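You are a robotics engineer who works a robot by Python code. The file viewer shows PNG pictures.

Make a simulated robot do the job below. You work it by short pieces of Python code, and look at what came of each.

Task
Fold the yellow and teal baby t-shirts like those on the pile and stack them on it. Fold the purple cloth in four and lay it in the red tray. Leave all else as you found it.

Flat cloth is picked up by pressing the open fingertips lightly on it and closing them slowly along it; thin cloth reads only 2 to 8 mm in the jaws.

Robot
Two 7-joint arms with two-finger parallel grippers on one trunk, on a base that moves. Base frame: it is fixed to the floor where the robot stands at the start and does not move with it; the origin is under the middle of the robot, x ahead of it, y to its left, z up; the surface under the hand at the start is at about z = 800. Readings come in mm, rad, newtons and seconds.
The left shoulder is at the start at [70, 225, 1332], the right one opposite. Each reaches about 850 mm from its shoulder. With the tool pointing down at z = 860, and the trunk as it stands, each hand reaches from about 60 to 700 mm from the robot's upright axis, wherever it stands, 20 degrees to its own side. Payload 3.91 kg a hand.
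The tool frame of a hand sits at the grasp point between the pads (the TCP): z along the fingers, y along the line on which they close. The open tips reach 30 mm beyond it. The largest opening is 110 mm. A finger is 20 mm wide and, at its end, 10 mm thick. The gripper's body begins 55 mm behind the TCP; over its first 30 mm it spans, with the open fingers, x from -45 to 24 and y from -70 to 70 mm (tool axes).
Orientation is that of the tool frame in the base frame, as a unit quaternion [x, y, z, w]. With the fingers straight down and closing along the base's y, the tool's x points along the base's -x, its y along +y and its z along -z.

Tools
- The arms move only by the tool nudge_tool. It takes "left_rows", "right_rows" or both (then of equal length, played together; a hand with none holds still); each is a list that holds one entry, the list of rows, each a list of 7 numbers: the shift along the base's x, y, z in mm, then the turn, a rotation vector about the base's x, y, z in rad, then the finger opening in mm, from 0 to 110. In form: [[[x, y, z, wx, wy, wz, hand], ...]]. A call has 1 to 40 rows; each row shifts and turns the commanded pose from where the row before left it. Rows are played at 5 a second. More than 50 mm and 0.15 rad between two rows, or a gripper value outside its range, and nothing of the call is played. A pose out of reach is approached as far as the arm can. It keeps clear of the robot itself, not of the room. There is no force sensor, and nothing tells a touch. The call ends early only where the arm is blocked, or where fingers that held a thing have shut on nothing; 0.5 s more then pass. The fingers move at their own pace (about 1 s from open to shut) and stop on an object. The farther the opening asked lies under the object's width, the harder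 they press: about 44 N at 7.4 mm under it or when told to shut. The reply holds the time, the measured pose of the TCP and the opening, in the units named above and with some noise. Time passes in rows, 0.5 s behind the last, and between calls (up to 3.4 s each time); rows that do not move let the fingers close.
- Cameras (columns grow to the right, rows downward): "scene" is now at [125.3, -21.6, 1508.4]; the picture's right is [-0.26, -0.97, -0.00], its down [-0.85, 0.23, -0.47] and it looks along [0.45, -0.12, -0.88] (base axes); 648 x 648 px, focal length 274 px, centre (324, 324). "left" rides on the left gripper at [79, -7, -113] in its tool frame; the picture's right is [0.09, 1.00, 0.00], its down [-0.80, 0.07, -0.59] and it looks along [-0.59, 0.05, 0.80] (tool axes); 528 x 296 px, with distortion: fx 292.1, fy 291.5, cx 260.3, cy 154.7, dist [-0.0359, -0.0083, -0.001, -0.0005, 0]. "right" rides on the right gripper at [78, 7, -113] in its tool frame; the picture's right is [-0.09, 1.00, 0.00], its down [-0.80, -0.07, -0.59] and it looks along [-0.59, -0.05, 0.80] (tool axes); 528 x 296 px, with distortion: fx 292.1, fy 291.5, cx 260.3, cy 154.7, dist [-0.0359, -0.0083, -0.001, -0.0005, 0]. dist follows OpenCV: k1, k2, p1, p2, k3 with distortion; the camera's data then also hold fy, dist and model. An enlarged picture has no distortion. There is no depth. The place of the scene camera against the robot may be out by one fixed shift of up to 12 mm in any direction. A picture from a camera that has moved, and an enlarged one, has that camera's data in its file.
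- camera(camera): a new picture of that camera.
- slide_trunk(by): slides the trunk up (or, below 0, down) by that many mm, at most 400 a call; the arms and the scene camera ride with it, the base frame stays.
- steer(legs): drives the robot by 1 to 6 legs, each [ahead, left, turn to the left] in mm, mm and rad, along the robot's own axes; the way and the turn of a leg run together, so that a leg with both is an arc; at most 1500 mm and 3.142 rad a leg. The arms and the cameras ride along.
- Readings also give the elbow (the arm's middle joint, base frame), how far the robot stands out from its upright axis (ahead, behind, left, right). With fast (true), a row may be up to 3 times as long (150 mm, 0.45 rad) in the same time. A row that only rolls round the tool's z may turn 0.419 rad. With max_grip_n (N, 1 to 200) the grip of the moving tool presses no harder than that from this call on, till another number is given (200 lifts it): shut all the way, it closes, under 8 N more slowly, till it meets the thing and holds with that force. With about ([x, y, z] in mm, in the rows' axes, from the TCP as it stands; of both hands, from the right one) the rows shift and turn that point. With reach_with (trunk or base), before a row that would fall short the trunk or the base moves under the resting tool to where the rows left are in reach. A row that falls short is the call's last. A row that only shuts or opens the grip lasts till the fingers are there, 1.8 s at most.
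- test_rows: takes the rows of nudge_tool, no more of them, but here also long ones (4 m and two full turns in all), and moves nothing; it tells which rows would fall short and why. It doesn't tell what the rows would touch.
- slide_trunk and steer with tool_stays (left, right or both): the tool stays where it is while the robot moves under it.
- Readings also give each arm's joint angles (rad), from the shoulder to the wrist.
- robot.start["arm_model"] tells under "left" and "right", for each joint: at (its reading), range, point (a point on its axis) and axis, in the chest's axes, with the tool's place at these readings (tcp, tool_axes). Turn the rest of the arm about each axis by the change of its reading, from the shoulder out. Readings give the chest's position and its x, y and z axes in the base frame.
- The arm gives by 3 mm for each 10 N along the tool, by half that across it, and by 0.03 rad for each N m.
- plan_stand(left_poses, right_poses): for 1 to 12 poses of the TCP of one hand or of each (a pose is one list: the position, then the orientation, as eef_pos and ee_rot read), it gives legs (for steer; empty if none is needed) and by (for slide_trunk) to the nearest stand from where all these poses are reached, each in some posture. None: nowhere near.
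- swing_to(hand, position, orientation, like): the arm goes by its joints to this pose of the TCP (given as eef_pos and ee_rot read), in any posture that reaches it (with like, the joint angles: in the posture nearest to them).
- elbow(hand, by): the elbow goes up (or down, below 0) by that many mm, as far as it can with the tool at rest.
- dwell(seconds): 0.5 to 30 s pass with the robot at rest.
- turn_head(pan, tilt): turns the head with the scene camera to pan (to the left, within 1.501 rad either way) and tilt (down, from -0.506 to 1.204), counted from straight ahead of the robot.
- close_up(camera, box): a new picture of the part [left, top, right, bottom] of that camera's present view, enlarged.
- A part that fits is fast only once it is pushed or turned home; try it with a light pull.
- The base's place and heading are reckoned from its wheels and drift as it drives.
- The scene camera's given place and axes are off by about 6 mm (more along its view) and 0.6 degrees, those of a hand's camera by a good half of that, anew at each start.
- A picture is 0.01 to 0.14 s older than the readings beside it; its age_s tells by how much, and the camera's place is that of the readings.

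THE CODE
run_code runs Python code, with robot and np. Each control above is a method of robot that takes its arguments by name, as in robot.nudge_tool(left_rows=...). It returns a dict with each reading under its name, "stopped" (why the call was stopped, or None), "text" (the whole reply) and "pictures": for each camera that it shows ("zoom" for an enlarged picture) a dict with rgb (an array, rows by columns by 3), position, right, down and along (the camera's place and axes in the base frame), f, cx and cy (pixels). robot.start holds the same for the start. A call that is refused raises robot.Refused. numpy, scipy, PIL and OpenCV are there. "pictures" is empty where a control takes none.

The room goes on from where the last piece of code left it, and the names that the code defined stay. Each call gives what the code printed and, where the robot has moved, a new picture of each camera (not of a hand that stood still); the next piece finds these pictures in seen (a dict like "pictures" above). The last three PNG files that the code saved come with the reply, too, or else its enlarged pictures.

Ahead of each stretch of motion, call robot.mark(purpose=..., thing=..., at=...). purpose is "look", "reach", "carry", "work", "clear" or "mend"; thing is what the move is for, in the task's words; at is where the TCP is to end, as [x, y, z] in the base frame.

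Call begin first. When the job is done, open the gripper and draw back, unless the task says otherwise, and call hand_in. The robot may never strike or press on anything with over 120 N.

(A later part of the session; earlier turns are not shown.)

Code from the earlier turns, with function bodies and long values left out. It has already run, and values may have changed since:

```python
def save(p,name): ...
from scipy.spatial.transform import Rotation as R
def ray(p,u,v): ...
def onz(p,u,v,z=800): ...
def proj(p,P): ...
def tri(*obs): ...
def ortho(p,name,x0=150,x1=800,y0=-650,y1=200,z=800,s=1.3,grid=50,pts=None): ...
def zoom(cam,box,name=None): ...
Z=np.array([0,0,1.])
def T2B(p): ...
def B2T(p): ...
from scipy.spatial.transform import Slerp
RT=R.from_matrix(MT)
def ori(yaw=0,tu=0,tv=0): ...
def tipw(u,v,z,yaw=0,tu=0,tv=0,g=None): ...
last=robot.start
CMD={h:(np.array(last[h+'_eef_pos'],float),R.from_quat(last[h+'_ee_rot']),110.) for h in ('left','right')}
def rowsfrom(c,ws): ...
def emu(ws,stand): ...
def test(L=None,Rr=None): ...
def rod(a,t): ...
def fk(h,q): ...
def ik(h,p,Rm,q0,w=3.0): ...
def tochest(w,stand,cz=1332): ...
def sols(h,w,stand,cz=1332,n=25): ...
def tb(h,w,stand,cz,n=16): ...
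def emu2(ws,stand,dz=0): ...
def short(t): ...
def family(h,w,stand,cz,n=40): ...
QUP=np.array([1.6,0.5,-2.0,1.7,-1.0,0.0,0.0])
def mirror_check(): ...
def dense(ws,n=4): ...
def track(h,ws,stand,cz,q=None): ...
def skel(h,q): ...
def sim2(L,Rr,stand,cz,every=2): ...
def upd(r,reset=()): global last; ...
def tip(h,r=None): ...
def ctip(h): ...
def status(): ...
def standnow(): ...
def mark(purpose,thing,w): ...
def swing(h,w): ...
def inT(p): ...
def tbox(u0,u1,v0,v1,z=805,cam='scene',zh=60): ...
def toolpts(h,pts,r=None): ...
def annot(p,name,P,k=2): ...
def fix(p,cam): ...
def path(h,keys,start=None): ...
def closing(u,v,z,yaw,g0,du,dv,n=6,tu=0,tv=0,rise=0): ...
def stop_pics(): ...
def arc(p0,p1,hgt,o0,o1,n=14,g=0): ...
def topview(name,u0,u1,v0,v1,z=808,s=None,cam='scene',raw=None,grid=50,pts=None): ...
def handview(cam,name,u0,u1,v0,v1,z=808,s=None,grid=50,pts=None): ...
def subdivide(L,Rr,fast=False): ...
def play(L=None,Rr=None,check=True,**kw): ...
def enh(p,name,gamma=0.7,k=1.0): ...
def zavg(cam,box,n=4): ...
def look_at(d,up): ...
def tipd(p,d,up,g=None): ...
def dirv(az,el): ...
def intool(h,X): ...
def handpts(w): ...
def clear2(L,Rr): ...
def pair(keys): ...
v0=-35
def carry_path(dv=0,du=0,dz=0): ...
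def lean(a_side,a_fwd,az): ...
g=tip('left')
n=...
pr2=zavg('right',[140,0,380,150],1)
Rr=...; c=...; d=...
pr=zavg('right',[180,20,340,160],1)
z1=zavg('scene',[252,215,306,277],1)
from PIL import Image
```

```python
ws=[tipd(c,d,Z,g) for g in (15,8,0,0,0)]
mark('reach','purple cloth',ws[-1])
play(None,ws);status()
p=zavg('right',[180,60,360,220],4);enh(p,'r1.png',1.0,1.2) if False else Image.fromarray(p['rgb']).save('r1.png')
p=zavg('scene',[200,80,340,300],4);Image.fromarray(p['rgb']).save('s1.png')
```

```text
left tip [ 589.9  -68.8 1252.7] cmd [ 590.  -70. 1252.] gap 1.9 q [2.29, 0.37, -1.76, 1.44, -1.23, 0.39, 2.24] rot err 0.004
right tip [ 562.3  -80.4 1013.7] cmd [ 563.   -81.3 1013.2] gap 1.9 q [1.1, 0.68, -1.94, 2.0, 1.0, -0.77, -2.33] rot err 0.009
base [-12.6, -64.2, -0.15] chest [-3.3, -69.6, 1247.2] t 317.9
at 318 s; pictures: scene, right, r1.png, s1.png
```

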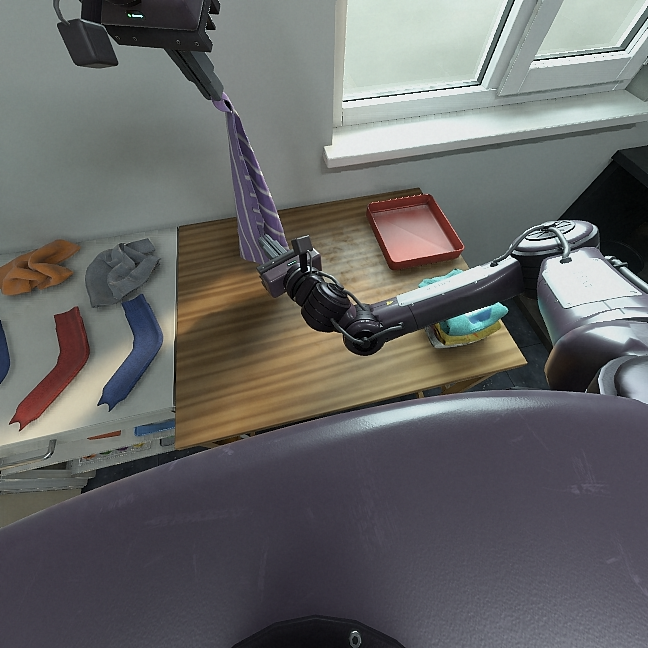

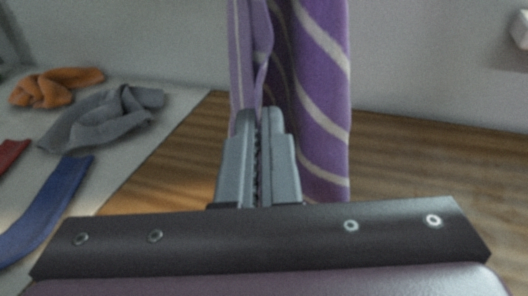

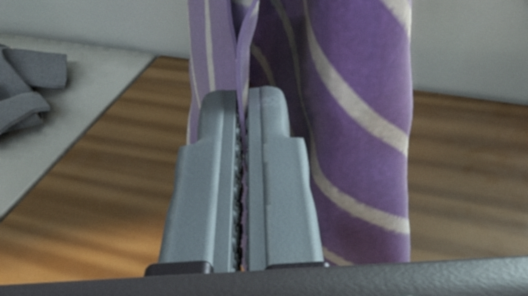

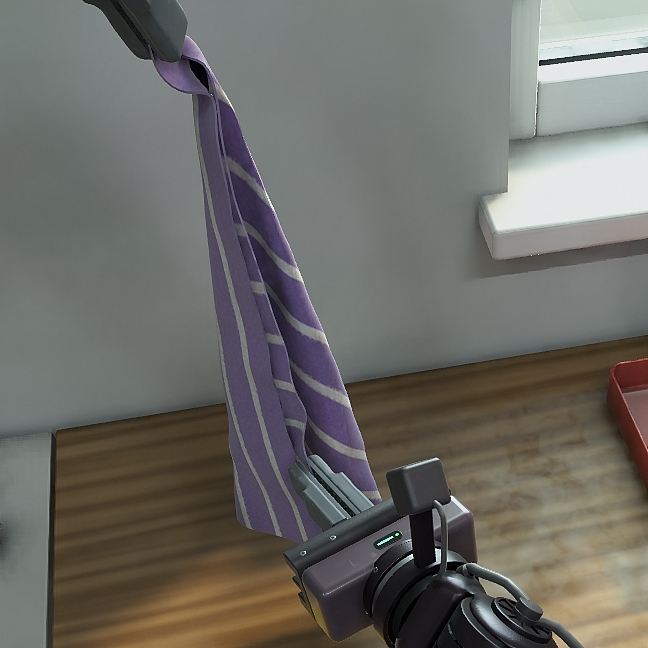

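```python
def tipof(w): return B2T(w[0]+30*w[1].apply([0,0,1]))
def withtip(p,rot,g=0): return (T2B(np.array(p,float))-30*rot.apply([0,0,1]),rot,g)
L0=tipof(CMD['left']);R0=tipof(CMD['right']);print(L0,R0)
L1=np.array([640,50,1190.]);R1=np.array([640,-178,1190.])
wL=tipw(*L1,270,26,-10,0);wR=tipw(*R1,270,26,10,0)
n=16
SL=Slerp([0,1],R.concatenate([CMD['left'][1],wL[1]]))
SR=Slerp([0,1],R.concatenate([CMD['right'][1],wR[1]]))
Ls=[];Rs=[]
v0=R0-L0;v1=R1-L1
for i in range(1,n+1):
    t=i/n;s=0.4*t+0.6*(3*t*t-2*t**3)
    a=np.arccos(v0@v1/np.linalg.norm(v0)/np.linalg.norm(v1))
    dv=np.sin((1-s)*a)*v0/np.linalg.norm(v0)+np.sin(s*a)*v1/np.linalg.norm(v1);dv/=np.linalg.norm(dv)
    ln=(1-s)*np.linalg.norm(v0)+s*np.linalg.norm(v1)-14*np.sin(np.pi*s)
    l=L0+(L1-L0)*np.array([s,s,s*s])
    Ls.append(withtip(l,SL(s)));Rs.append(withtip(l+dv*ln,SR(s)))
    print(l.round(),(l+dv*ln).round(),round(ln))
print(clear2(Ls,Rs));print(short(test(Ls,Rs)) if 'short' in globals() else '')
for h,ws in (('left',Ls),('right',Rs)):
    tr=track(h,ws,standnow(),last['chest position'][2])
    for q,e in tr[::3]+tr[-1:]: print(h,np.round(q,2),np.round(e,1))
```

```text
[ 590.  -70. 1252.] [ 563.   -81.3 1013.2]
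Traceback (most recent call last):
  File "code135", line 5, in <module>
    wL=tipw(*L1,270,26,-10,0);wR=tipw(*R1,270,26,10,0)
  File "code6", line 10, in tipw
    o=ori(yaw,tu,tv); p=np.array([u,v,z],float)-30*o.apply([0,0,1])
  File "code6", line 7, in ori
    return t*R.from_rotvec([0,0,np.radians(yaw)])*R0
           ~~~~~~~~~~~~~~~~~~~~~~~~~~~~~~~~~~~~~~^~~
TypeError: Argument 'other' has incorrect type (expected scipy.spatial.transform._rotation.Rotation, got numpy.ndarray)
at 318 s; pictures: none, as the robot has not moved
```

```python
R0=R.from_quat([0,1,0,0])
w=tipw(590,-70,1252,328,25,-18);print(np.linalg.norm(w[0]-CMD['left'][0]),(w[1]*CMD['left'][1].inv()).magnitude())
import types
used=set()
for k,f in list(globals().items()):
    if isinstance(f,types.FunctionType):
        def names(co):
            s=set(co.co_names)
            for cc in co.co_consts:
                if isinstance(cc,types.CodeType): s|=names(cc)
            return s
        used|={n_ for n_ in names(f.__code__) if n_ in globals() and not isinstance(globals()[n_],(types.FunctionType,types.ModuleType))}
print(sorted(used))
```

```text
0.0 2.51720271671433e-16
['AMn', 'CMD', 'MT', 'PchipInterpolator', 'QUP', 'R', 'R0', 'RT', 'Slerp', 'hw', 'last', 'r_', 'robot', 'v0', 'yw']
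at 318 s; pictures: none, as the robot has not moved
```

```python
for k,f in list(globals().items()):
    if isinstance(f,types.FunctionType) and k!='names' and ({'v0','hw','yw','r_'}&names(f.__code__)): print(k,{'v0','hw','yw','r_'}&names(f.__code__))
def levelplan(pL1,pR1,wL,wR,n=16,slack=14):
    pL0=tipof(CMD['left']);pR0=tipof(CMD['right'])
    SL=Slerp([0,1],R.concatenate([CMD['left'][1],wL[1]]));SR=Slerp([0,1],R.concatenate([CMD['right'][1],wR[1]]))
    Ls=[];Rs=[];a0=pR0-pL0;a1=pR1-pL1;n0=np.linalg.norm(a0);n1=np.linalg.norm(a1)
    for i in range(1,n+1):
        t=i/n;s=0.4*t+0.6*(3*t*t-2*t**3);a=np.arccos(a0@a1/n0/n1)
        dv=np.sin((1-s)*a)*a0/n0+np.sin(s*a)*a1/n1;dv/=np.linalg.norm(dv)
        ln=(1-s)*n0+s*n1-slack*np.sin(np.pi*s)
        l=pL0+(pL1-pL0)*np.array([s,s,s*s])
        Ls.append(withtip(l,SL(s)));Rs.append(withtip(l+dv*ln,SR(s)))
        print(l.round(),(l+dv*ln).round(),round(ln))
    return Ls,Rs
pL1=np.array([640,50,1190.]);pR1=np.array([640,-178,1190.])
Ls,Rs=levelplan(pL1,pR1,tipw(*pL1,270,26,-10,0),tipw(*pR1,270,26,10,0))
print(clear2(Ls,Rs));print(test(Ls,Rs)[:600])
for h,ws in (('left',Ls),('right',Rs)):
    tr=track(h,ws,standnow(),last['chest position'][2])
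    for q,e in tr[::3]+tr[-1:]: print(h,np.round(q,2),np.round(e,1))
```

```text
ik {'r_'}
track {'r_'}
path {'r_'}
pair {'v0', 'hw'}
carry_path {'yw'}
[ 592.  -66. 1252.] [ 565.  -89. 1016.] 239
[ 594.  -61. 1252.] [ 568.  -99. 1020.] 236
[ 597.  -54. 1251.] [ 571. -111. 1026.] 233
[ 600.  -47. 1250.] [ 575. -124. 1034.] 230
[ 603.  -38. 1248.] [ 580. -137. 1045.] 227
[ 607.  -29. 1245.] [ 586. -149. 1057.] 224
[ 611.  -20. 1241.] [ 592. -160. 1071.] 222
[ 615.  -10. 1236.] [ 598. -169. 1085.] 220
[ 619.   -0. 1231.] [ 604. -177. 1101.] 220
[ 623.    9. 1225.] [ 611. -182. 1117.] 220
[ 627.   18. 1218.] [ 617. -185. 1132.] 221
[ 630.   27. 1212.] [ 623. -186. 1147.] 222
[ 633.   34. 1205.] [ 629. -185. 1161.] 224
[ 636.   41. 1199.] [ 633. -183. 1173.] 226
[ 638.   46. 1194.] [ 637. -181. 1183.] 227
[ 640.   50. 1190.] [ 640. -178. 1190.] 228
[216, 212, 208, 204, 201, 199, 196, 191, 188, 188, 190, 193, 196, 199, 200, 199]
every row is in reach
left [ 2.1  0.3 -1.5  1.3 -1.4  0.2  2.1] 0.1
left [ 2.2  0.3 -1.6  1.3 -1.4  0.3  1.9] 0.0
left [ 2.2  0.4 -1.7  1.3 -1.3  0.3  1.6] 0.0
left [ 2.2  0.4 -1.8  1.3 -1.3  0.3  1.3] 0.0
left [ 2.2  0.5 -1.8  1.4 -1.3  0.3  1.1] 0.0
left [ 2.2  0.5 -1.9  1.4 -1.3  0.3  0.9] 0.0
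left [ 2.2  0.5 -1.9  1.4 -1.3  0.3  0.9] 0.0
right [ 1.6  0.5 -2.5  2.   1.1 -1.  -1.9] 0.2
right [ 1.7  0.9 -2.2  2.1  0.4 -0.7 -1.8] 0.0
right [ 1.9  1.  -2.   2.1 -0.3 -0.4 -1.7] 0.0
right [ 2.   0.9 -1.9  1.9 -0.8 -0.1 -1.8] 0.0
right [ 2.1  0.7 -1.8  1.6 -1.1  0.1 -2. ] 0.0
right [ 2.2  0.5 -1.9  1.4 -1.2  0.3 -2.2] 0.0
right [ 2.2  0.5 -1.9  1.4 -1.2  0.3 -2.2] 0.0
at 318 s; pictures: scene
```

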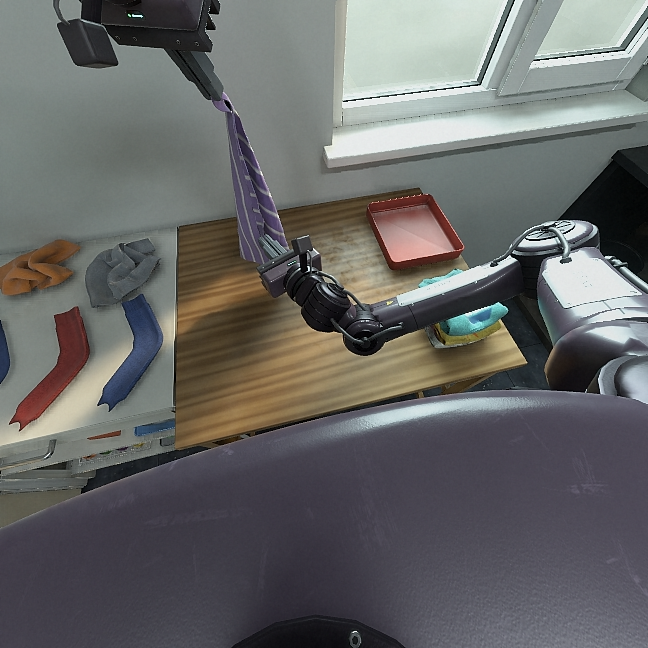

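```python
mark('work','purple cloth',Rs[-1])
play(Ls,Rs);status()
p=zavg('scene',[150,40,430,320],4);Image.fromarray(p['rgb']).save('s1.png')
```

```text
left tip [ 639.4   50.4 1190.6] cmd [ 640.   50. 1190.] gap 1.9 q [2.36, 0.49, -2.11, 1.49, -1.06, 0.4, 1.08] rot err 0.006
right tip [ 640.3 -177.7 1190.4] cmd [ 640. -178. 1190.] gap 1.9 q [2.15, 0.5, -1.78, 1.4, -1.29, 0.23, -2.18] rot err 0.003
base [-12.6, -64.2, -0.15] chest [-2.5, -69.3, 1247.2] t 322.4
at 324 s; pictures: scene, right, left, s1.png
```

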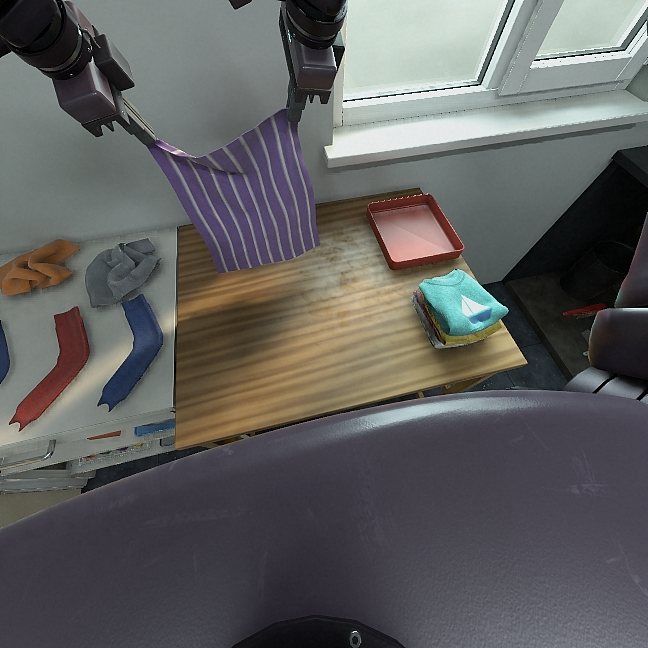

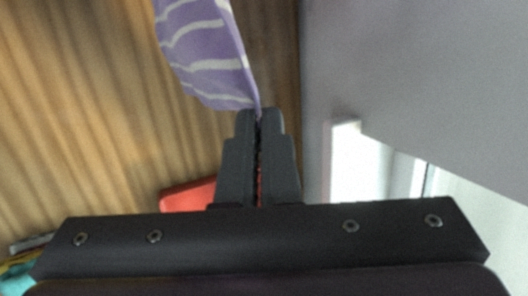

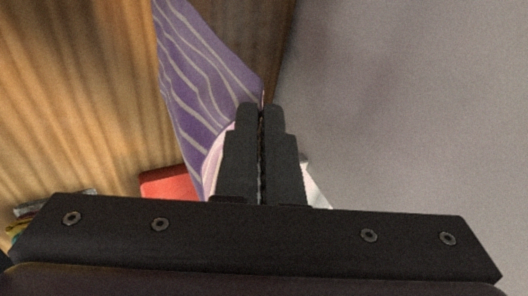

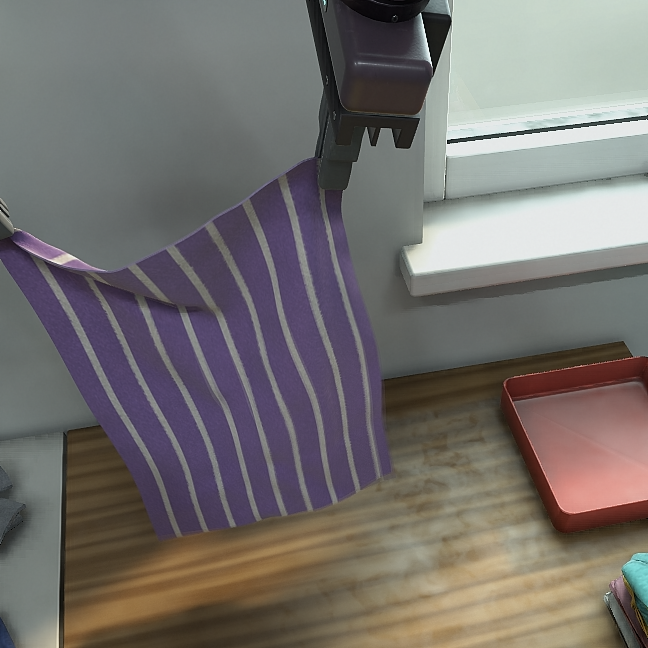

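```python
pa=zavg('scene',[125,110,215,200],4);Image.fromarray(pa['rgb']).save('a.png')
pb=zavg('scene',[240,75,330,165],4);Image.fromarray(pb['rgb']).save('b.png')
pc=zavg('scene',[135,90,335,290],4);Image.fromarray(pc['rgb']).save('c.png')
```

```text
at 324 s; pictures: a.png, b.png, c.png
```

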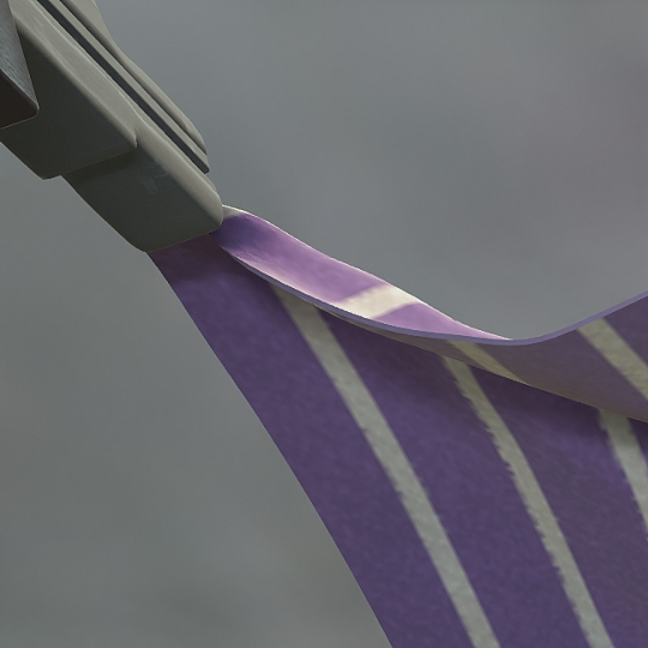

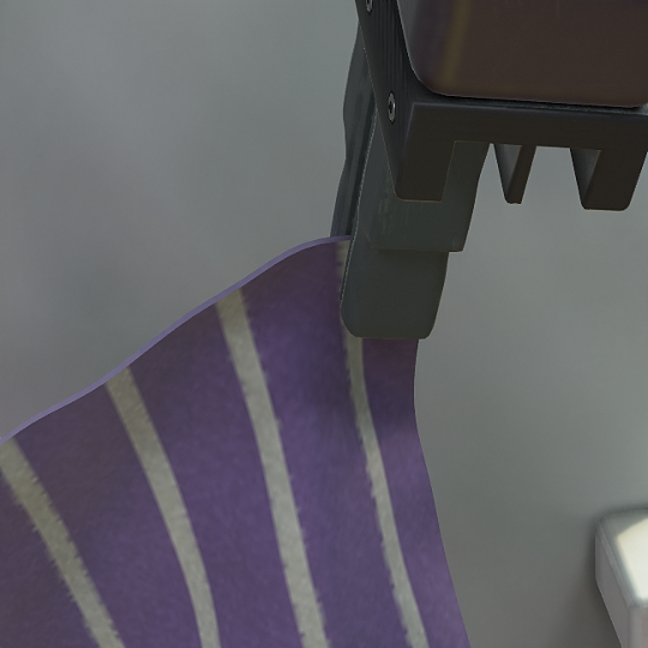

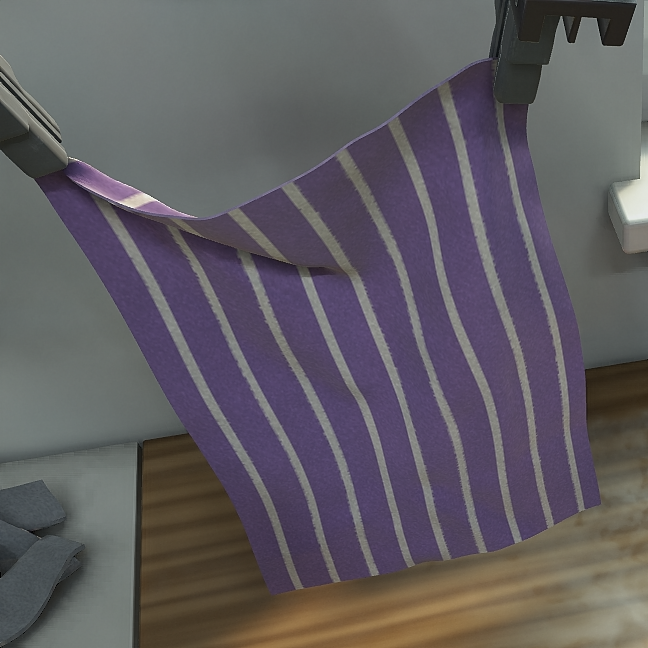

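```python
def onu(p,x,y,u):
    o,dd=ray(p,x,y);return o+dd*(u-o[0])/dd[0]
for uu in (630,645,660,675):
    a=onu(pc,272,593,uu);b=onu(pc,600,505,uu);print(uu,a.round(),b.round(),np.linalg.norm(a-b).round())
print('stripes bottom',[onu(pc,*q,650).round() for q in [(298,588),(337,580),(373,575),(410,566),(447,558),(483,551),(518,541),(551,526),(583,510)]])
print('top',[onu(pc,*q,635).round() for q in [(68,160),(145,200),(232,212),(287,185),(340,152),(393,120),(443,84),(495,60)]])
print('tips',onu(pc,53,172,640).round(),onu(pc,515,102,640).round())
pl=zavg('left',[130,0,330,200],4);enh(pl,'a.png',0.8,1.5)
pr=zavg('right',[130,0,330,200],4);enh(pr,'b.png',0.8,1.5)
```

```text
630 [630.  54. 866.] [ 630. -213.  888.] 268.0
645 [645.  58. 850.] [ 645. -217.  872.] 276.0
660 [660.  62. 833.] [ 660. -221.  856.] 284.0
675 [675.  67. 816.] [ 675. -225.  840.] 292.0
stripes bottom [array([650.,  39., 843.]), array([650.,   7., 843.]), array([650., -22., 840.]), array([650., -54., 842.]), array([650., -85., 842.]), array([ 650., -116.,  841.]), array([ 650., -146.,  845.]), array([ 650., -176.,  854.]), array([ 650., -204.,  865.])]
top [array([ 635.,   44., 1183.]), array([ 635.,   19., 1160.]), array([ 635.,  -20., 1148.]), array([ 635.,  -51., 1157.]), array([ 635.,  -81., 1169.]), array([ 635., -111., 1180.]), array([ 635., -138., 1192.]), array([ 635., -165., 1199.])]
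tips [ 640.   54. 1176.] [ 640. -174. 1177.]
at 324 s; pictures: a.png, b.png
```

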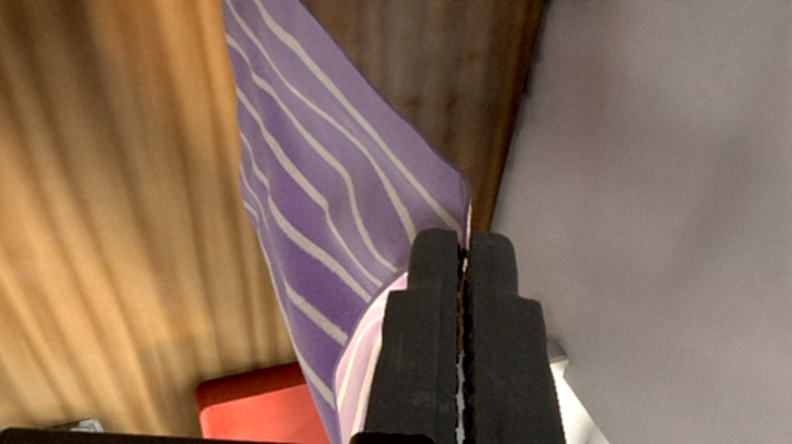

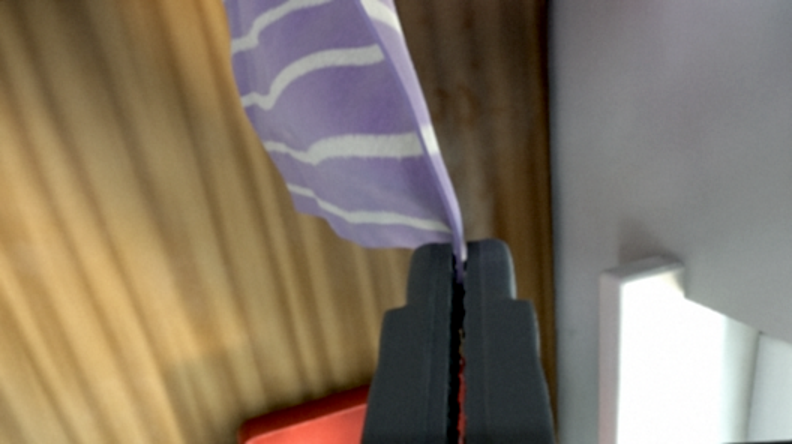

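```python
def armpts(h,q):
    p,Rm,P,Ax=fk(h,q);pts=[P[1],P[3],P[4],P[5],P[6],p-60*Rm[:,2]];out=[]
    for a,b in zip(pts,pts[1:]): out+=[a+(b-a)*t for t in np.linspace(0,1,6)]
    return np.array(out)
def evalpair(Lw,Rw,cz=1247,st=None,ql=None,qr=None):
    st=standnow() if st is None else st
    a=track('left',[Lw[0]]*2+Lw,st,cz,ql)[2:];b=track('right',[Rw[0]]*2+Rw,st,cz,qr)[2:]
    dm=min(np.linalg.norm(armpts('left',x[0])[:,None]-armpts('right',y[0])[None],axis=2).min() for x,y in zip(a,b))
    return 'errL %.0f errR %.0f elbL %.2f elbR %.2f armdist %.0f hand %d'%(max(e for q,e in a),max(e for q,e in b),min(q[3] for q,e in a),min(q[3] for q,e in b),dm,min(clear2(Lw,Rw)))
for uF in (350,380):
  for vc in (-65,-130,-180):
    print('uF',uF,'vc',vc)
    Lw=[tipw(uF+155,vc+125,812,270,-18,-20,0)];Rw=[tipw(uF+155,vc-125,812,270,-18,3,0)]
    print('  rel1',evalpair(Lw,Rw))
    for far in ('left','right'):
      for sg in (1,-1):
        def A(u,yaw,tu): 
            p0=(u,vc-sg*125,802);p1=(u,vc+sg*115,815)
            return [tipw(*p0,yaw,tu,0,0)]+arc(p0,p1,110,(yaw,tu,0),(yaw,tu,-sg*22),5)
        F=A(uF+152,180,-4);N=A(uF+18,0,16)
        print('  far',far,'dir',sg,evalpair(F,N) if far=='left' else evalpair(N,F))
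```

```text
uF 350 vc -65
  rel1 errL 0 errR 0 elbL 1.02 elbR 1.11 armdist 285 hand 219
  far left dir 1 errL 84 errR 74 elbL 0.06 elbR 1.12 armdist 16 hand 134
  far left dir -1 errL 62 errR 1 elbL 0.66 elbR 1.63 armdist 146 hand 134
  far right dir 1 errL 1 errR 60 elbL 1.62 elbR 0.66 armdist 147 hand 134
  far right dir -1 errL 74 errR 85 elbL 1.12 elbR 0.06 armdist 16 hand 134
uF 350 vc -130
  rel1 errL 0 errR 0 elbL 0.97 elbR 1.13 armdist 285 hand 219
  far left dir 1 errL 41 errR 71 elbL 0.56 elbR 1.20 armdist 124 hand 134
  far left dir -1 errL 77 errR 0 elbL 0.74 elbR 1.82 armdist 138 hand 134
  far right dir 1 errL 0 errR 31 elbL 1.38 elbR 0.69 armdist 153 hand 134
  far right dir -1 errL 71 errR 0 elbL 1.09 elbR 0.92 armdist 116 hand 134
uF 350 vc -180
  rel1 errL 0 errR 0 elbL 0.89 elbR 1.12 armdist 285 hand 219
  far left dir 1 errL 68 errR 69 elbL 0.63 elbR 1.51 armdist 129 hand 134
  far left dir -1 errL 109 errR 0 elbL 0.74 elbR 1.94 armdist 139 hand 134
  far right dir 1 errL 1 errR 9 elbL 1.16 elbR 0.68 armdist 160 hand 134
  far right dir -1 errL 47 errR 0 elbL 1.16 elbR 1.09 armdist 162 hand 134
uF 380 vc -65
  rel1 errL 0 errR 0 elbL 0.78 elbR 0.89 armdist 285 hand 219
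  far left dir 1 errL 24 errR 60 elbL 0.58 elbR 1.07 armdist 123 hand 134
  far left dir -1 errL 50 errR 1 elbL 0.66 elbR 1.56 armdist 137 hand 134
  far right dir 1 errL 1 errR 48 elbL 1.55 elbR 0.66 armdist 138 hand 134
  far right dir -1 errL 60 errR 23 elbL 1.07 elbR 0.59 armdist 125 hand 134
uF 380 vc -130
  rel1 errL 0 errR 0 elbL 0.74 elbR 0.92 armdist 285 hand 219
  far left dir 1 errL 50 errR 56 elbL 0.56 elbR 1.12 armdist 121 hand 134
  far left dir -1 errL 86 errR 0 elbL 0.63 elbR 1.75 armdist 136 hand 134
  far right dir 1 errL 0 errR 40 elbL 1.31 elbR 0.56 armdist 147 hand 134
  far right dir -1 errL 67 errR 0 elbL 1.05 elbR 0.75 armdist 113 hand 134
uF 380 vc -180
  rel1 errL 0 errR 0 elbL 0.68 elbR 0.90 armdist 283 hand 219
  far left dir 1 errL 76 errR 55 elbL 0.61 elbR 1.40 armdist 124 hand 134
  far left dir -1 errL 117 errR 0 elbL 0.66 elbR 1.87 armdist 138 hand 134
  far right dir 1 errL 6 errR 19 elbL 1.12 elbR 0.56 armdist 155 hand 134
  far right dir -1 errL 51 errR 0 elbL 1.12 elbR 0.92 armdist 163 hand 134
at 324 s; pictures: none, as the robot has not moved
```

```python
def lw(p,z,th,yaw,af,asd,g=0):
    """local layout pose: th = azimuth of f1 (deg); af lean along f1, asd lean to the left of f1"""
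    c_,s_=np.cos(np.radians(th)),np.sin(np.radians(th))
    o=R.from_rotvec([0,0,np.radians(th)])*ori(yaw,af,asd)
    return withtip([p[0],p[1],z],RT*o,g)
def loc(C,th,a,b):
    c_,s_=np.cos(np.radians(th)),np.sin(np.radians(th));return np.array([C[0]+a*c_-b*s_,C[1]+a*s_+b*c_])
def qinit(h,yaw):
    q=QUP.copy();j=np.radians((yaw-(208 if h=='left' else 395)+180)%360-180);q[6]=j;return q
def evalp(Lw,Rw,yl,yr,cz=1247):
    st=standnow()
    a=track('left',[Lw[0]]*2+Lw,st,cz,qinit('left',yl))[2:];b=track('right',[Rw[0]]*2+Rw,st,cz,qinit('right',yr))[2:]
    dm=min(np.linalg.norm(armpts('left',x[0])[:,None]-armpts('right',y[0])[None],axis=2).min() for x,y in zip(a,b))
    return 'eL%3.0f eR%3.0f elb %.2f %.2f j5 %.2f %.2f j7 %.1f %.1f d%3.0f'%(max(e for q,e in a),max(e for q,e in b),min(q[3] for q,e in a),min(q[3] for q,e in b),max(abs(q[4]) for q,e in a),max(abs(q[4]) for q,e in b),max(abs(q[6]) for q,e in a),max(abs(q[6]) for q,e in b),dm)
import time;t0=time.time()
for th,C in ((20,(440,0)),(20,(440,-50)),(35,(440,-10)),(35,(440,-65)),(-20,(440,-130)),(-35,(440,-110))):
    print('th',th,'C',C,'corners',[loc(C,th,a,b).round().tolist() for a in(-85,85) for b in (135,-135)])
    print('  rel1',evalp([lw(loc(C,th,70,125),812,th,270,-15,-20)],[lw(loc(C,th,70,-125),812,th,270,-15,3)],270+th,270+th))
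    far='left' if th>0 else 'right'
    for sg in (1,-1):
        def A(a,yaw,af):
            return [lw(loc(C,th,a,-sg*125*np.cos(t)),803+110*np.sin(t)+3*t,th,yaw,af,-sg*22*t/np.pi) for t in np.linspace(0,np.pi,5)]
        F=A(67,180,-6);N=A(-67,0,12)
        print('  far',far,'dir',sg,evalp(F,N,180+th,th) if far=='left' else evalp(N,F,th,180+th))
        w=lw(loc(C,th,-70,sg*67),820,th,270,38,0)
        print('     scoop',[ (np.round(q,1).tolist(),round(e)) for q,e in track('right',[w]*3,standnow(),1247,qinit('right',270+th))[-1:]])
print(time.time()-t0)
```

```text
th 20 C (440, 0) corners [[314.0, 98.0], [406.0, -156.0], [474.0, 156.0], [566.0, -98.0]]
  rel1 eL  0 eR  4 elb 1.53 0.43 j5 0.89 1.17 j7 1.0 2.6 d285
  far left dir 1 eL  0 eR 47 elb 0.71 1.33 j5 1.06 1.44 j7 0.5 3.0 d147
     scoop [([1.5, -0.2, -2.1, 1.8, -1.2, -0.9, -1.4], 0)]
  far left dir -1 eL 50 eR  0 elb 0.59 1.61 j5 1.44 0.37 j7 0.3 0.9 d149
     scoop [([1.6, 0.3, -2.3, 2.1, -0.6, -1.0, -2.0], 0)]
th 20 C (440, -50) corners [[314.0, 48.0], [406.0, -206.0], [474.0, 106.0], [566.0, -148.0]]
  rel1 eL  0 eR  0 elb 1.55 0.70 j5 0.87 1.04 j7 1.2 2.5 d285
  far left dir 1 eL  7 eR 33 elb 0.65 1.38 j5 0.93 1.44 j7 0.3 3.0 d143
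     scoop [([1.4, -0.0, -2.2, 2.0, -1.1, -1.0, -1.5], 0)]
  far left dir -1 eL 71 eR  0 elb 0.44 1.63 j5 1.44 1.30 j7 0.4 2.9 d147
     scoop [([1.7, 0.5, -2.5, 2.2, -0.3, -1.0, -2.3], 0)]
th 35 C (440, -10) corners [[293.0, 52.0], [448.0, -169.0], [432.0, 149.0], [587.0, -72.0]]
  rel1 eL  0 eR 22 elb 1.79 0.40 j5 0.76 1.16 j7 1.3 2.8 d283
  far left dir 1 eL  0 eR 23 elb 0.68 1.54 j5 1.00 1.44 j7 0.2 3.0 d158
     scoop [([1.6, 0.0, -2.3, 2.1, -0.6, -0.9, -2.0], 0)]
  far left dir -1 eL 51 eR  0 elb 0.54 1.64 j5 1.41 1.25 j7 0.1 2.7 d150
     scoop [([1.6, 0.6, -2.4, 2.1, -0.1, -0.7, -2.7], 0)]
th 35 C (440, -65) corners [[293.0, -3.0], [448.0, -224.0], [432.0, 94.0], [587.0, -127.0]]
  rel1 eL  0 eR 11 elb 1.81 0.40 j5 0.74 1.22 j7 1.5 2.9 d283
  far left dir 1 eL  4 eR 16 elb 0.58 1.65 j5 0.86 1.44 j7 0.4 3.0 d154
     scoop [([1.7, 0.1, -2.5, 2.2, -0.3, -1.0, -2.2], 0)]
  far left dir -1 eL 71 eR  0 elb 0.67 1.65 j5 1.41 1.22 j7 0.3 2.7 d161
     scoop [([1.6, 0.8, -2.5, 2.1, -0.0, -0.6, -3.0], 0)]
th -20 C (440, -130) corners [[406.0, 26.0], [314.0, -228.0], [566.0, -32.0], [474.0, -286.0]]
  rel1 eL  0 eR  0 elb 0.60 1.41 j5 0.78 1.18 j7 0.7 2.0 d285
  far right dir 1 eL  0 eR 49 elb 1.45 0.59 j5 1.29 1.31 j7 3.0 0.2 d143
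     scoop [([0.5, 0.3, -1.4, 1.8, -0.4, -1.8, -2.6], 0)]
  far right dir -1 eL 49 eR  0 elb 1.33 0.83 j5 1.44 0.87 j7 3.0 0.4 d148
     scoop [([0.6, 0.7, -1.5, 2.2, -0.3, -1.7, -2.6], 0)]
th -35 C (440, -110) corners [[448.0, 49.0], [293.0, -172.0], [587.0, -48.0], [432.0, -269.0]]
  rel1 eL 26 eR  0 elb 0.44 1.64 j5 0.94 1.12 j7 0.4 1.7 d280
  far right dir 1 eL  0 eR 53 elb 1.66 0.56 j5 1.13 1.29 j7 2.8 0.2 d151
     scoop [([0.5, 0.1, -1.3, 1.6, -0.3, -1.9, -2.6], 0)]
  far right dir -1 eL 21 eR  0 elb 1.56 0.76 j5 1.44 0.85 j7 3.0 0.3 d158
     scoop [([0.5, 0.5, -1.5, 2.0, -0.1, -1.9, -2.6], 0)]
6.983177661895752
at 324 s; pictures: none, as the robot has not moved
```

```python
for th,C in ((0,(435,-180)),(0,(435,-200)),(10,(435,-180)),(10,(435,-200)),(0,(425,-165))):
    print('th',th,'C',C)
    print('  rel1',evalp([lw(loc(C,th,70,125),812,th,270,-15,-20)],[lw(loc(C,th,70,-125),812,th,270,-15,3)],270+th,270+th))
    sg=1
    def A(a,yaw,af,e=16):
        return [lw(loc(C,th,a,-sg*125*np.cos(t)),803+110*np.sin(t)+3*t,th,yaw,af,-sg*e*t/np.pi) for t in np.linspace(0,np.pi,5)]
    for yf,yn in ((180,0),):
        F=A(67,yf,-5);N=A(-67,yn,12)
        st=standnow()
        for j7 in (2.5,-2.5):
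            q=QUP.copy();q[6]=j7
            b=track('right',[F[0]]*2+F,st,1247,q)[2:];print('   R',j7,[(round(e),round(q[6],1),round(q[4],1),round(q[3],1)) for q,e in b])
        for j7 in (2.5,-2.5):
            q=QUP.copy();q[6]=j7
            b=track('left',[N[0]]*2+N,st,1247,q)[2:];print('   L',j7,[(round(e),round(q[6],1),round(q[4],1),round(q[3],1)) for q,e in b])
```

```text
th 0 C (435, -180)
  rel1 eL  0 eR  0 elb 1.05 1.13 j5 0.99 1.21 j7 1.0 2.5 d285
   R 2.5 [(0, np.float64(-0.6), np.float64(-0.9), np.float64(1.4)), (0, np.float64(-0.6), np.float64(-1.1), np.float64(1.5)), (0, np.float64(-0.4), np.float64(-1.3), np.float64(1.4)), (0, np.float64(-0.4), np.float64(-1.3), np.float64(1.1)), (0, np.float64(-0.5), np.float64(-1.4), np.float64(0.7))]
   R -2.5 [(0, np.float64(-0.9), np.float64(-1.2), np.float64(1.4)), (0, np.float64(-0.7), np.float64(-1.4), np.float64(1.5)), (0, np.float64(-0.5), np.float64(-1.4), np.float64(1.4)), (0, np.float64(-0.4), np.float64(-1.4), np.float64(1.1)), (0, np.float64(-0.5), np.float64(-1.4), np.float64(0.6))]
   L 2.5 [(7, np.float64(1.3), np.float64(-0.1), np.float64(1.2)), (0, np.float64(1.2), np.float64(-0.2), np.float64(1.5)), (0, np.float64(1.0), np.float64(-0.2), np.float64(1.9)), (0, np.float64(0.8), np.float64(-0.3), np.float64(2.1)), (0, np.float64(0.7), np.float64(-0.4), np.float64(2.1))]
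   L -2.5 [(51, np.float64(-3.0), np.float64(-1.1), np.float64(1.3)), (6, np.float64(-3.0), np.float64(-1.3), np.float64(1.4)), (0, np.float64(-2.9), np.float64(-1.3), np.float64(1.8)), (0, np.float64(-3.0), np.float64(-0.9), np.float64(2.1)), (4, np.float64(-3.0), np.float64(-0.4), np.float64(2.1))]
th 0 C (435, -200)
  rel1 eL  0 eR  0 elb 1.02 1.12 j5 0.99 1.20 j7 1.0 2.5 d285
   R 2.5 [(0, np.float64(-0.7), np.float64(-0.9), np.float64(1.4)), (0, np.float64(-0.6), np.float64(-1.1), np.float64(1.5)), (0, np.float64(-0.4), np.float64(-1.3), np.float64(1.5)), (0, np.float64(-0.4), np.float64(-1.3), np.float64(1.2)), (0, np.float64(-0.4), np.float64(-1.3), np.float64(0.8))]
   R -2.5 [(0, np.float64(-0.9), np.float64(-1.2), np.float64(1.3)), (0, np.float64(-0.7), np.float64(-1.4), np.float64(1.5)), (0, np.float64(-0.5), np.float64(-1.4), np.float64(1.4)), (0, np.float64(-0.4), np.float64(-1.4), np.float64(1.2)), (0, np.float64(-0.5), np.float64(-1.4), np.float64(0.8))]
   L 2.5 [(21, np.float64(1.3), np.float64(-0.2), np.float64(1.2)), (0, np.float64(1.2), np.float64(-0.2), np.float64(1.4)), (0, np.float64(1.1), np.float64(-0.2), np.float64(1.8)), (0, np.float64(0.9), np.float64(-0.3), np.float64(2.1)), (0, np.float64(0.8), np.float64(-0.4), np.float64(2.0))]
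   L -2.5 [(63, np.float64(-3.0), np.float64(-1.0), np.float64(1.3)), (18, np.float64(-3.0), np.float64(-1.2), np.float64(1.4)), (0, np.float64(-2.9), np.float64(-1.3), np.float64(1.7)), (0, np.float64(-3.0), np.float64(-1.0), np.float64(2.0)), (0, np.float64(-3.0), np.float64(-0.4), np.float64(2.0))]
th 10 C (435, -180)
  rel1 eL  0 eR  0 elb 1.31 1.01 j5 0.93 1.16 j7 1.2 2.6 d285
   R 2.5 [(0, np.float64(-0.8), np.float64(-0.9), np.float64(1.3)), (0, np.float64(-0.7), np.float64(-1.1), np.float64(1.5)), (0, np.float64(-0.6), np.float64(-1.3), np.float64(1.5)), (0, np.float64(-0.5), np.float64(-1.3), np.float64(1.2)), (0, np.float64(-0.5), np.float64(-1.3), np.float64(0.9))]
   R -2.5 [(0, np.float64(-1.0), np.float64(-1.2), np.float64(1.2)), (0, np.float64(-0.9), np.float64(-1.4), np.float64(1.4)), (0, np.float64(-0.6), np.float64(-1.4), np.float64(1.4)), (0, np.float64(-0.5), np.float64(-1.4), np.float64(1.2)), (0, np.float64(-0.5), np.float64(-1.4), np.float64(0.9))]
   L 2.5 [(23, np.float64(1.5), np.float64(-0.2), np.float64(1.1)), (0, np.float64(1.4), np.float64(-0.2), np.float64(1.4)), (0, np.float64(1.3), np.float64(-0.2), np.float64(1.8)), (0, np.float64(1.1), np.float64(-0.2), np.float64(2.1)), (0, np.float64(1.1), np.float64(-0.3), np.float64(2.1))]
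   L -2.5 [(55, np.float64(-3.0), np.float64(-1.1), np.float64(1.2)), (12, np.float64(-3.0), np.float64(-1.4), np.float64(1.2)), (0, np.float64(-2.8), np.float64(-1.4), np.float64(1.7)), (0, np.float64(-2.8), np.float64(-1.3), np.float64(2.0)), (0, np.float64(-3.0), np.float64(-0.8), np.float64(2.1))]
th 10 C (435, -200)
  rel1 eL  0 eR  0 elb 1.28 1.00 j5 0.93 1.16 j7 1.2 2.7 d285
   R 2.5 [(0, np.float64(-0.8), np.float64(-0.9), np.float64(1.3)), (0, np.float64(-0.8), np.float64(-1.1), np.float64(1.5)), (0, np.float64(-0.6), np.float64(-1.3), np.float64(1.5)), (0, np.float64(-0.5), np.float64(-1.3), np.float64(1.3)), (0, np.float64(-0.5), np.float64(-1.3), np.float64(1.0))]
   R -2.5 [(0, np.float64(-1.1), np.float64(-1.2), np.float64(1.2)), (0, np.float64(-0.9), np.float64(-1.4), np.float64(1.4)), (0, np.float64(-0.7), np.float64(-1.4), np.float64(1.4)), (0, np.float64(-0.5), np.float64(-1.4), np.float64(1.3)), (0, np.float64(-0.5), np.float64(-1.4), np.float64(1.0))]
   L 2.5 [(36, np.float64(1.6), np.float64(-0.2), np.float64(1.1)), (9, np.float64(1.2), np.float64(0.2), np.float64(1.4)), (0, np.float64(1.1), np.float64(0.1), np.float64(1.8)), (0, np.float64(1.0), np.float64(0.0), np.float64(2.1)), (0, np.float64(1.0), np.float64(-0.1), np.float64(2.1))]
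   L -2.5 [(67, np.float64(-3.0), np.float64(-1.1), np.float64(1.2)), (24, np.float64(-3.0), np.float64(-1.4), np.float64(1.2)), (0, np.float64(-2.8), np.float64(-1.4), np.float64(1.6)), (0, np.float64(-2.8), np.float64(-1.3), np.float64(2.0)), (0, np.float64(-3.0), np.float64(-0.9), np.float64(2.0))]
th 0 C (425, -165)
  rel1 eL  0 eR  0 elb 1.14 1.19 j5 1.00 1.20 j7 0.9 2.4 d285
   R 2.5 [(0, np.float64(-0.6), np.float64(-0.9), np.float64(1.5)), (0, np.float64(-0.5), np.float64(-1.1), np.float64(1.6)), (0, np.float64(-0.4), np.float64(-1.3), np.float64(1.5)), (0, np.float64(-0.3), np.float64(-1.3), np.float64(1.2)), (2, np.float64(-0.5), np.float64(-1.4), np.float64(0.6))]
   R -2.5 [(0, np.float64(-0.8), np.float64(-1.2), np.float64(1.4)), (0, np.float64(-0.6), np.float64(-1.4), np.float64(1.5)), (0, np.float64(-0.5), np.float64(-1.4), np.float64(1.4)), (0, np.float64(-0.4), np.float64(-1.4), np.float64(1.1)), (2, np.float64(-0.5), np.float64(-1.4), np.float64(0.6))]
   L 2.5 [(0, np.float64(1.6), np.float64(-0.5), np.float64(1.2)), (0, np.float64(1.5), np.float64(-0.6), np.float64(1.6)), (0, np.float64(1.2), np.float64(-0.5), np.float64(2.0)), (0, np.float64(0.9), np.float64(-0.5), np.float64(2.2)), (0, np.float64(0.8), np.float64(-0.6), np.float64(2.1))]
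   L -2.5 [(40, np.float64(-3.0), np.float64(-1.1), np.float64(1.3)), (0, np.float64(-2.9), np.float64(-1.3), np.float64(1.4)), (0, np.float64(-2.9), np.float64(-1.3), np.float64(1.9)), (0, np.float64(-3.0), np.float64(-1.0), np.float64(2.1)), (9, np.float64(-3.0), np.float64(-0.4), np.float64(2.1))]
at 324 s; pictures: none, as the robot has not moved
```

```python
VC=-170
wL=tipw(615,VC+123,1172,270,22,-24,0);wR=tipw(615,VC-123,1165,270,22,4,0)
Ls=path('left',[(8,wL)]);Rs=path('right',[(8,wR)])
print(clear2(Ls,Rs),[round(np.linalg.norm(tipof(a)-tipof(b))) for a,b in zip(Ls,Rs)])
L2=path('left',[(4,tipw(560,VC+123,1118,270,22,-24,0)),(12,tipw(290,VC+123,915,270,12,-24,0))],start=wL)
R2=path('right',[(4,tipw(560,VC-123,1111,270,22,4,0)),(12,tipw(290,VC-123,908,270,12,4,0))],start=wR)
print(short(test(Ls+L2,Rs+R2)))
mark('work','purple cloth',wR)
play(Ls,Rs);status()
pc=zavg('scene',[170,70,410,310],4);Image.fromarray(pc['rgb']).save('c.png')
```

```text
[200, 203, 206, 210, 215, 218, 219, 219] [228, 230, 233, 237, 241, 244, 246, 246]
right hand would fall short: row 20, 21, 22, 23 (row 20: joint 4 at its end (1 is at the shoulder); short by 8.0 mm and 0.0 rad; the last pose is in reach with the trunk moved by 50.0 mm
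left tip [ 614.6  -46.5 1172.9] cmd [ 615.  -47. 1172.] gap 1.9 q [2.23, 0.49, -1.97, 1.56, -0.91, 0.4, 1.27] rot err 0.010
right tip [ 615.2 -293.3 1164.8] cmd [ 615. -293. 1165.] gap 1.9 q [2.28, 0.69, -2.01, 1.52, -1.3, 0.31, -2.31] rot err 0.004
base [-12.6, -64.2, -0.15] chest [-2.7, -69.9, 1247.8] t 326.8
at 327 s; pictures: scene, right, left, c.png
```

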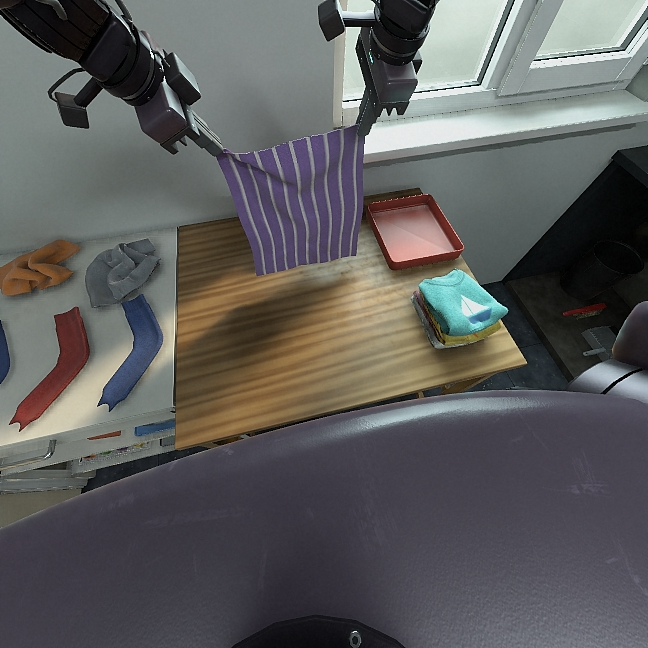

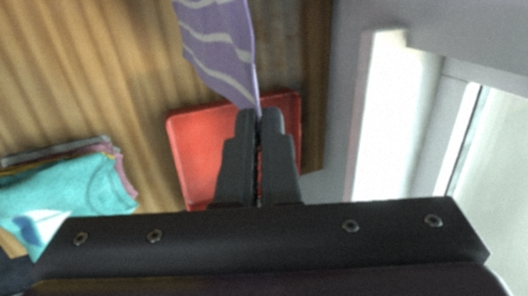

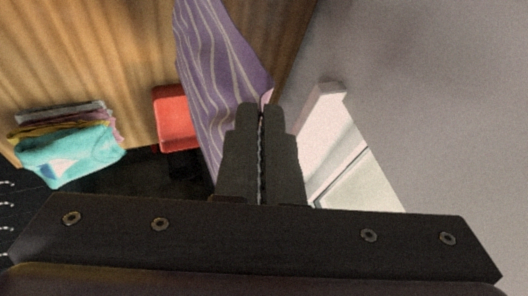

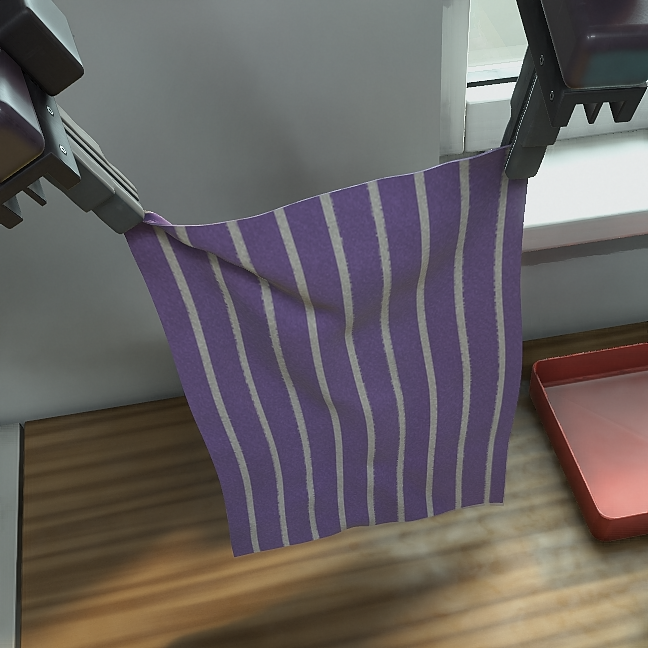

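```python
def lay(ue,ze,tue,hw_=127):
    L2=path('left',[(4,tipw(565,VC+hw_,1122,270,20,-24,0)),(12,tipw(ue,VC+hw_,ze+7,270,tue,-24,0))])
    R2=path('right',[(4,tipw(565,VC-hw_,1115,270,20,4,0)),(12,tipw(ue,VC-hw_,ze,270,tue,4,0))])
    return L2,R2
for a in ((305,915,0),(305,915,-6),(300,895,0),(320,930,0)):
    print(a,short(test(*lay(*a))))
for uu in (600,615,630):
    a=onu(pc,232,557,uu);b=onu(pc,504,503,uu);print(uu,a.round(),b.round(),np.linalg.norm(a-b).round())
pa=zavg('scene',[195,125,255,185],4);Image.fromarray(pa['rgb']).save('a.png')
```

```text
(305, 915, 0) every row is in reach
(305, 915, -6) every row is in reach
(300, 895, 0) every row is in reach
(320, 930, 0) every row is in reach
600 [600. -35. 860.] [ 600. -308.  854.] 273.0
615 [615. -33. 842.] [ 615. -315.  835.] 281.0
630 [630. -32. 824.] [ 630. -322.  817.] 290.0
at 327 s; pictures: scene, a.png
```

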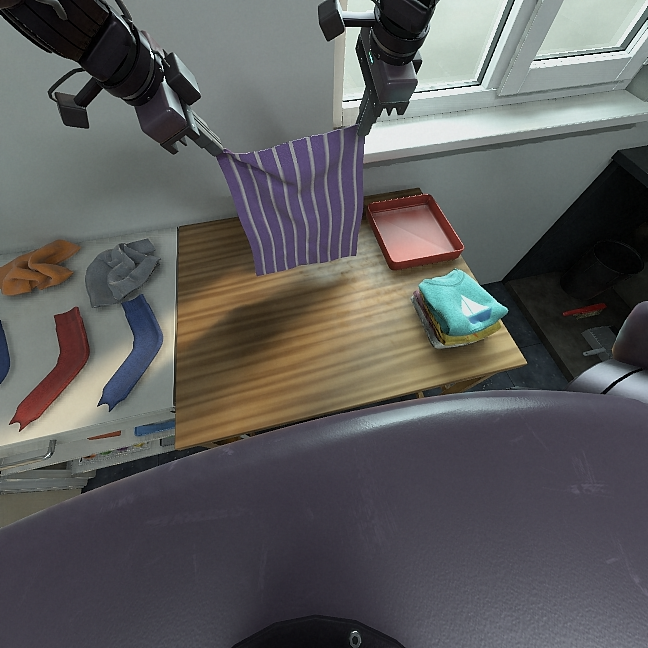

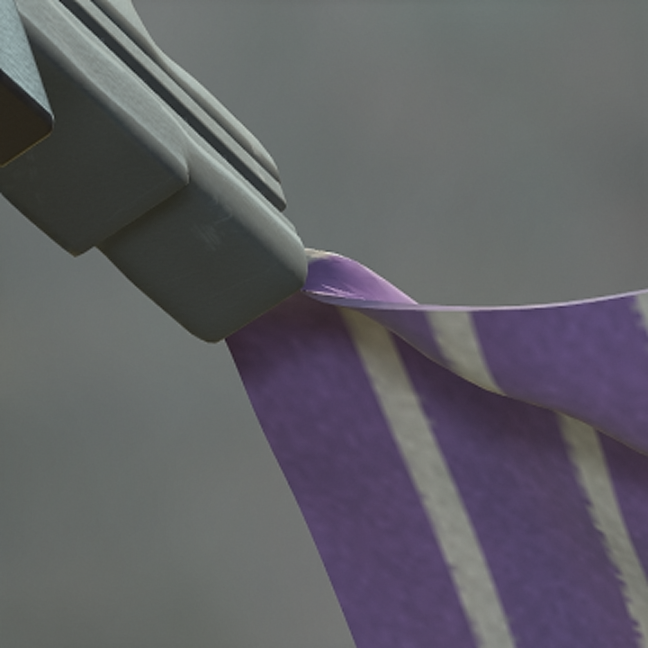

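```python
L2,R2=lay(303,910,-2,128)
mark('work','purple cloth',R2[-1])
play(L2,R2);status()
p=topview('t.png',250,650,-370,30,z=803)
pc=zavg('scene',[200,220,440,460],4);Image.fromarray(pc['rgb']).save('c.png')
```

```text
left tip [303.1 -41.4 917.9] cmd [303. -42. 917.] gap 1.9 q [1.86, 0.73, -2.14, 2.37, -0.74, -0.07, 1.53] rot err 0.005
right tip [ 303.  -297.6  910.2] cmd [ 303. -298.  910.] gap 1.9 q [1.96, 1.18, -2.19, 2.41, -1.24, -0.04, -1.98] rot err 0.006
base [-12.6, -64.2, -0.15] chest [-4.3, -69.7, 1247.9] t 330.9
at 331 s; pictures: scene, right, left, t.png, c.png
```

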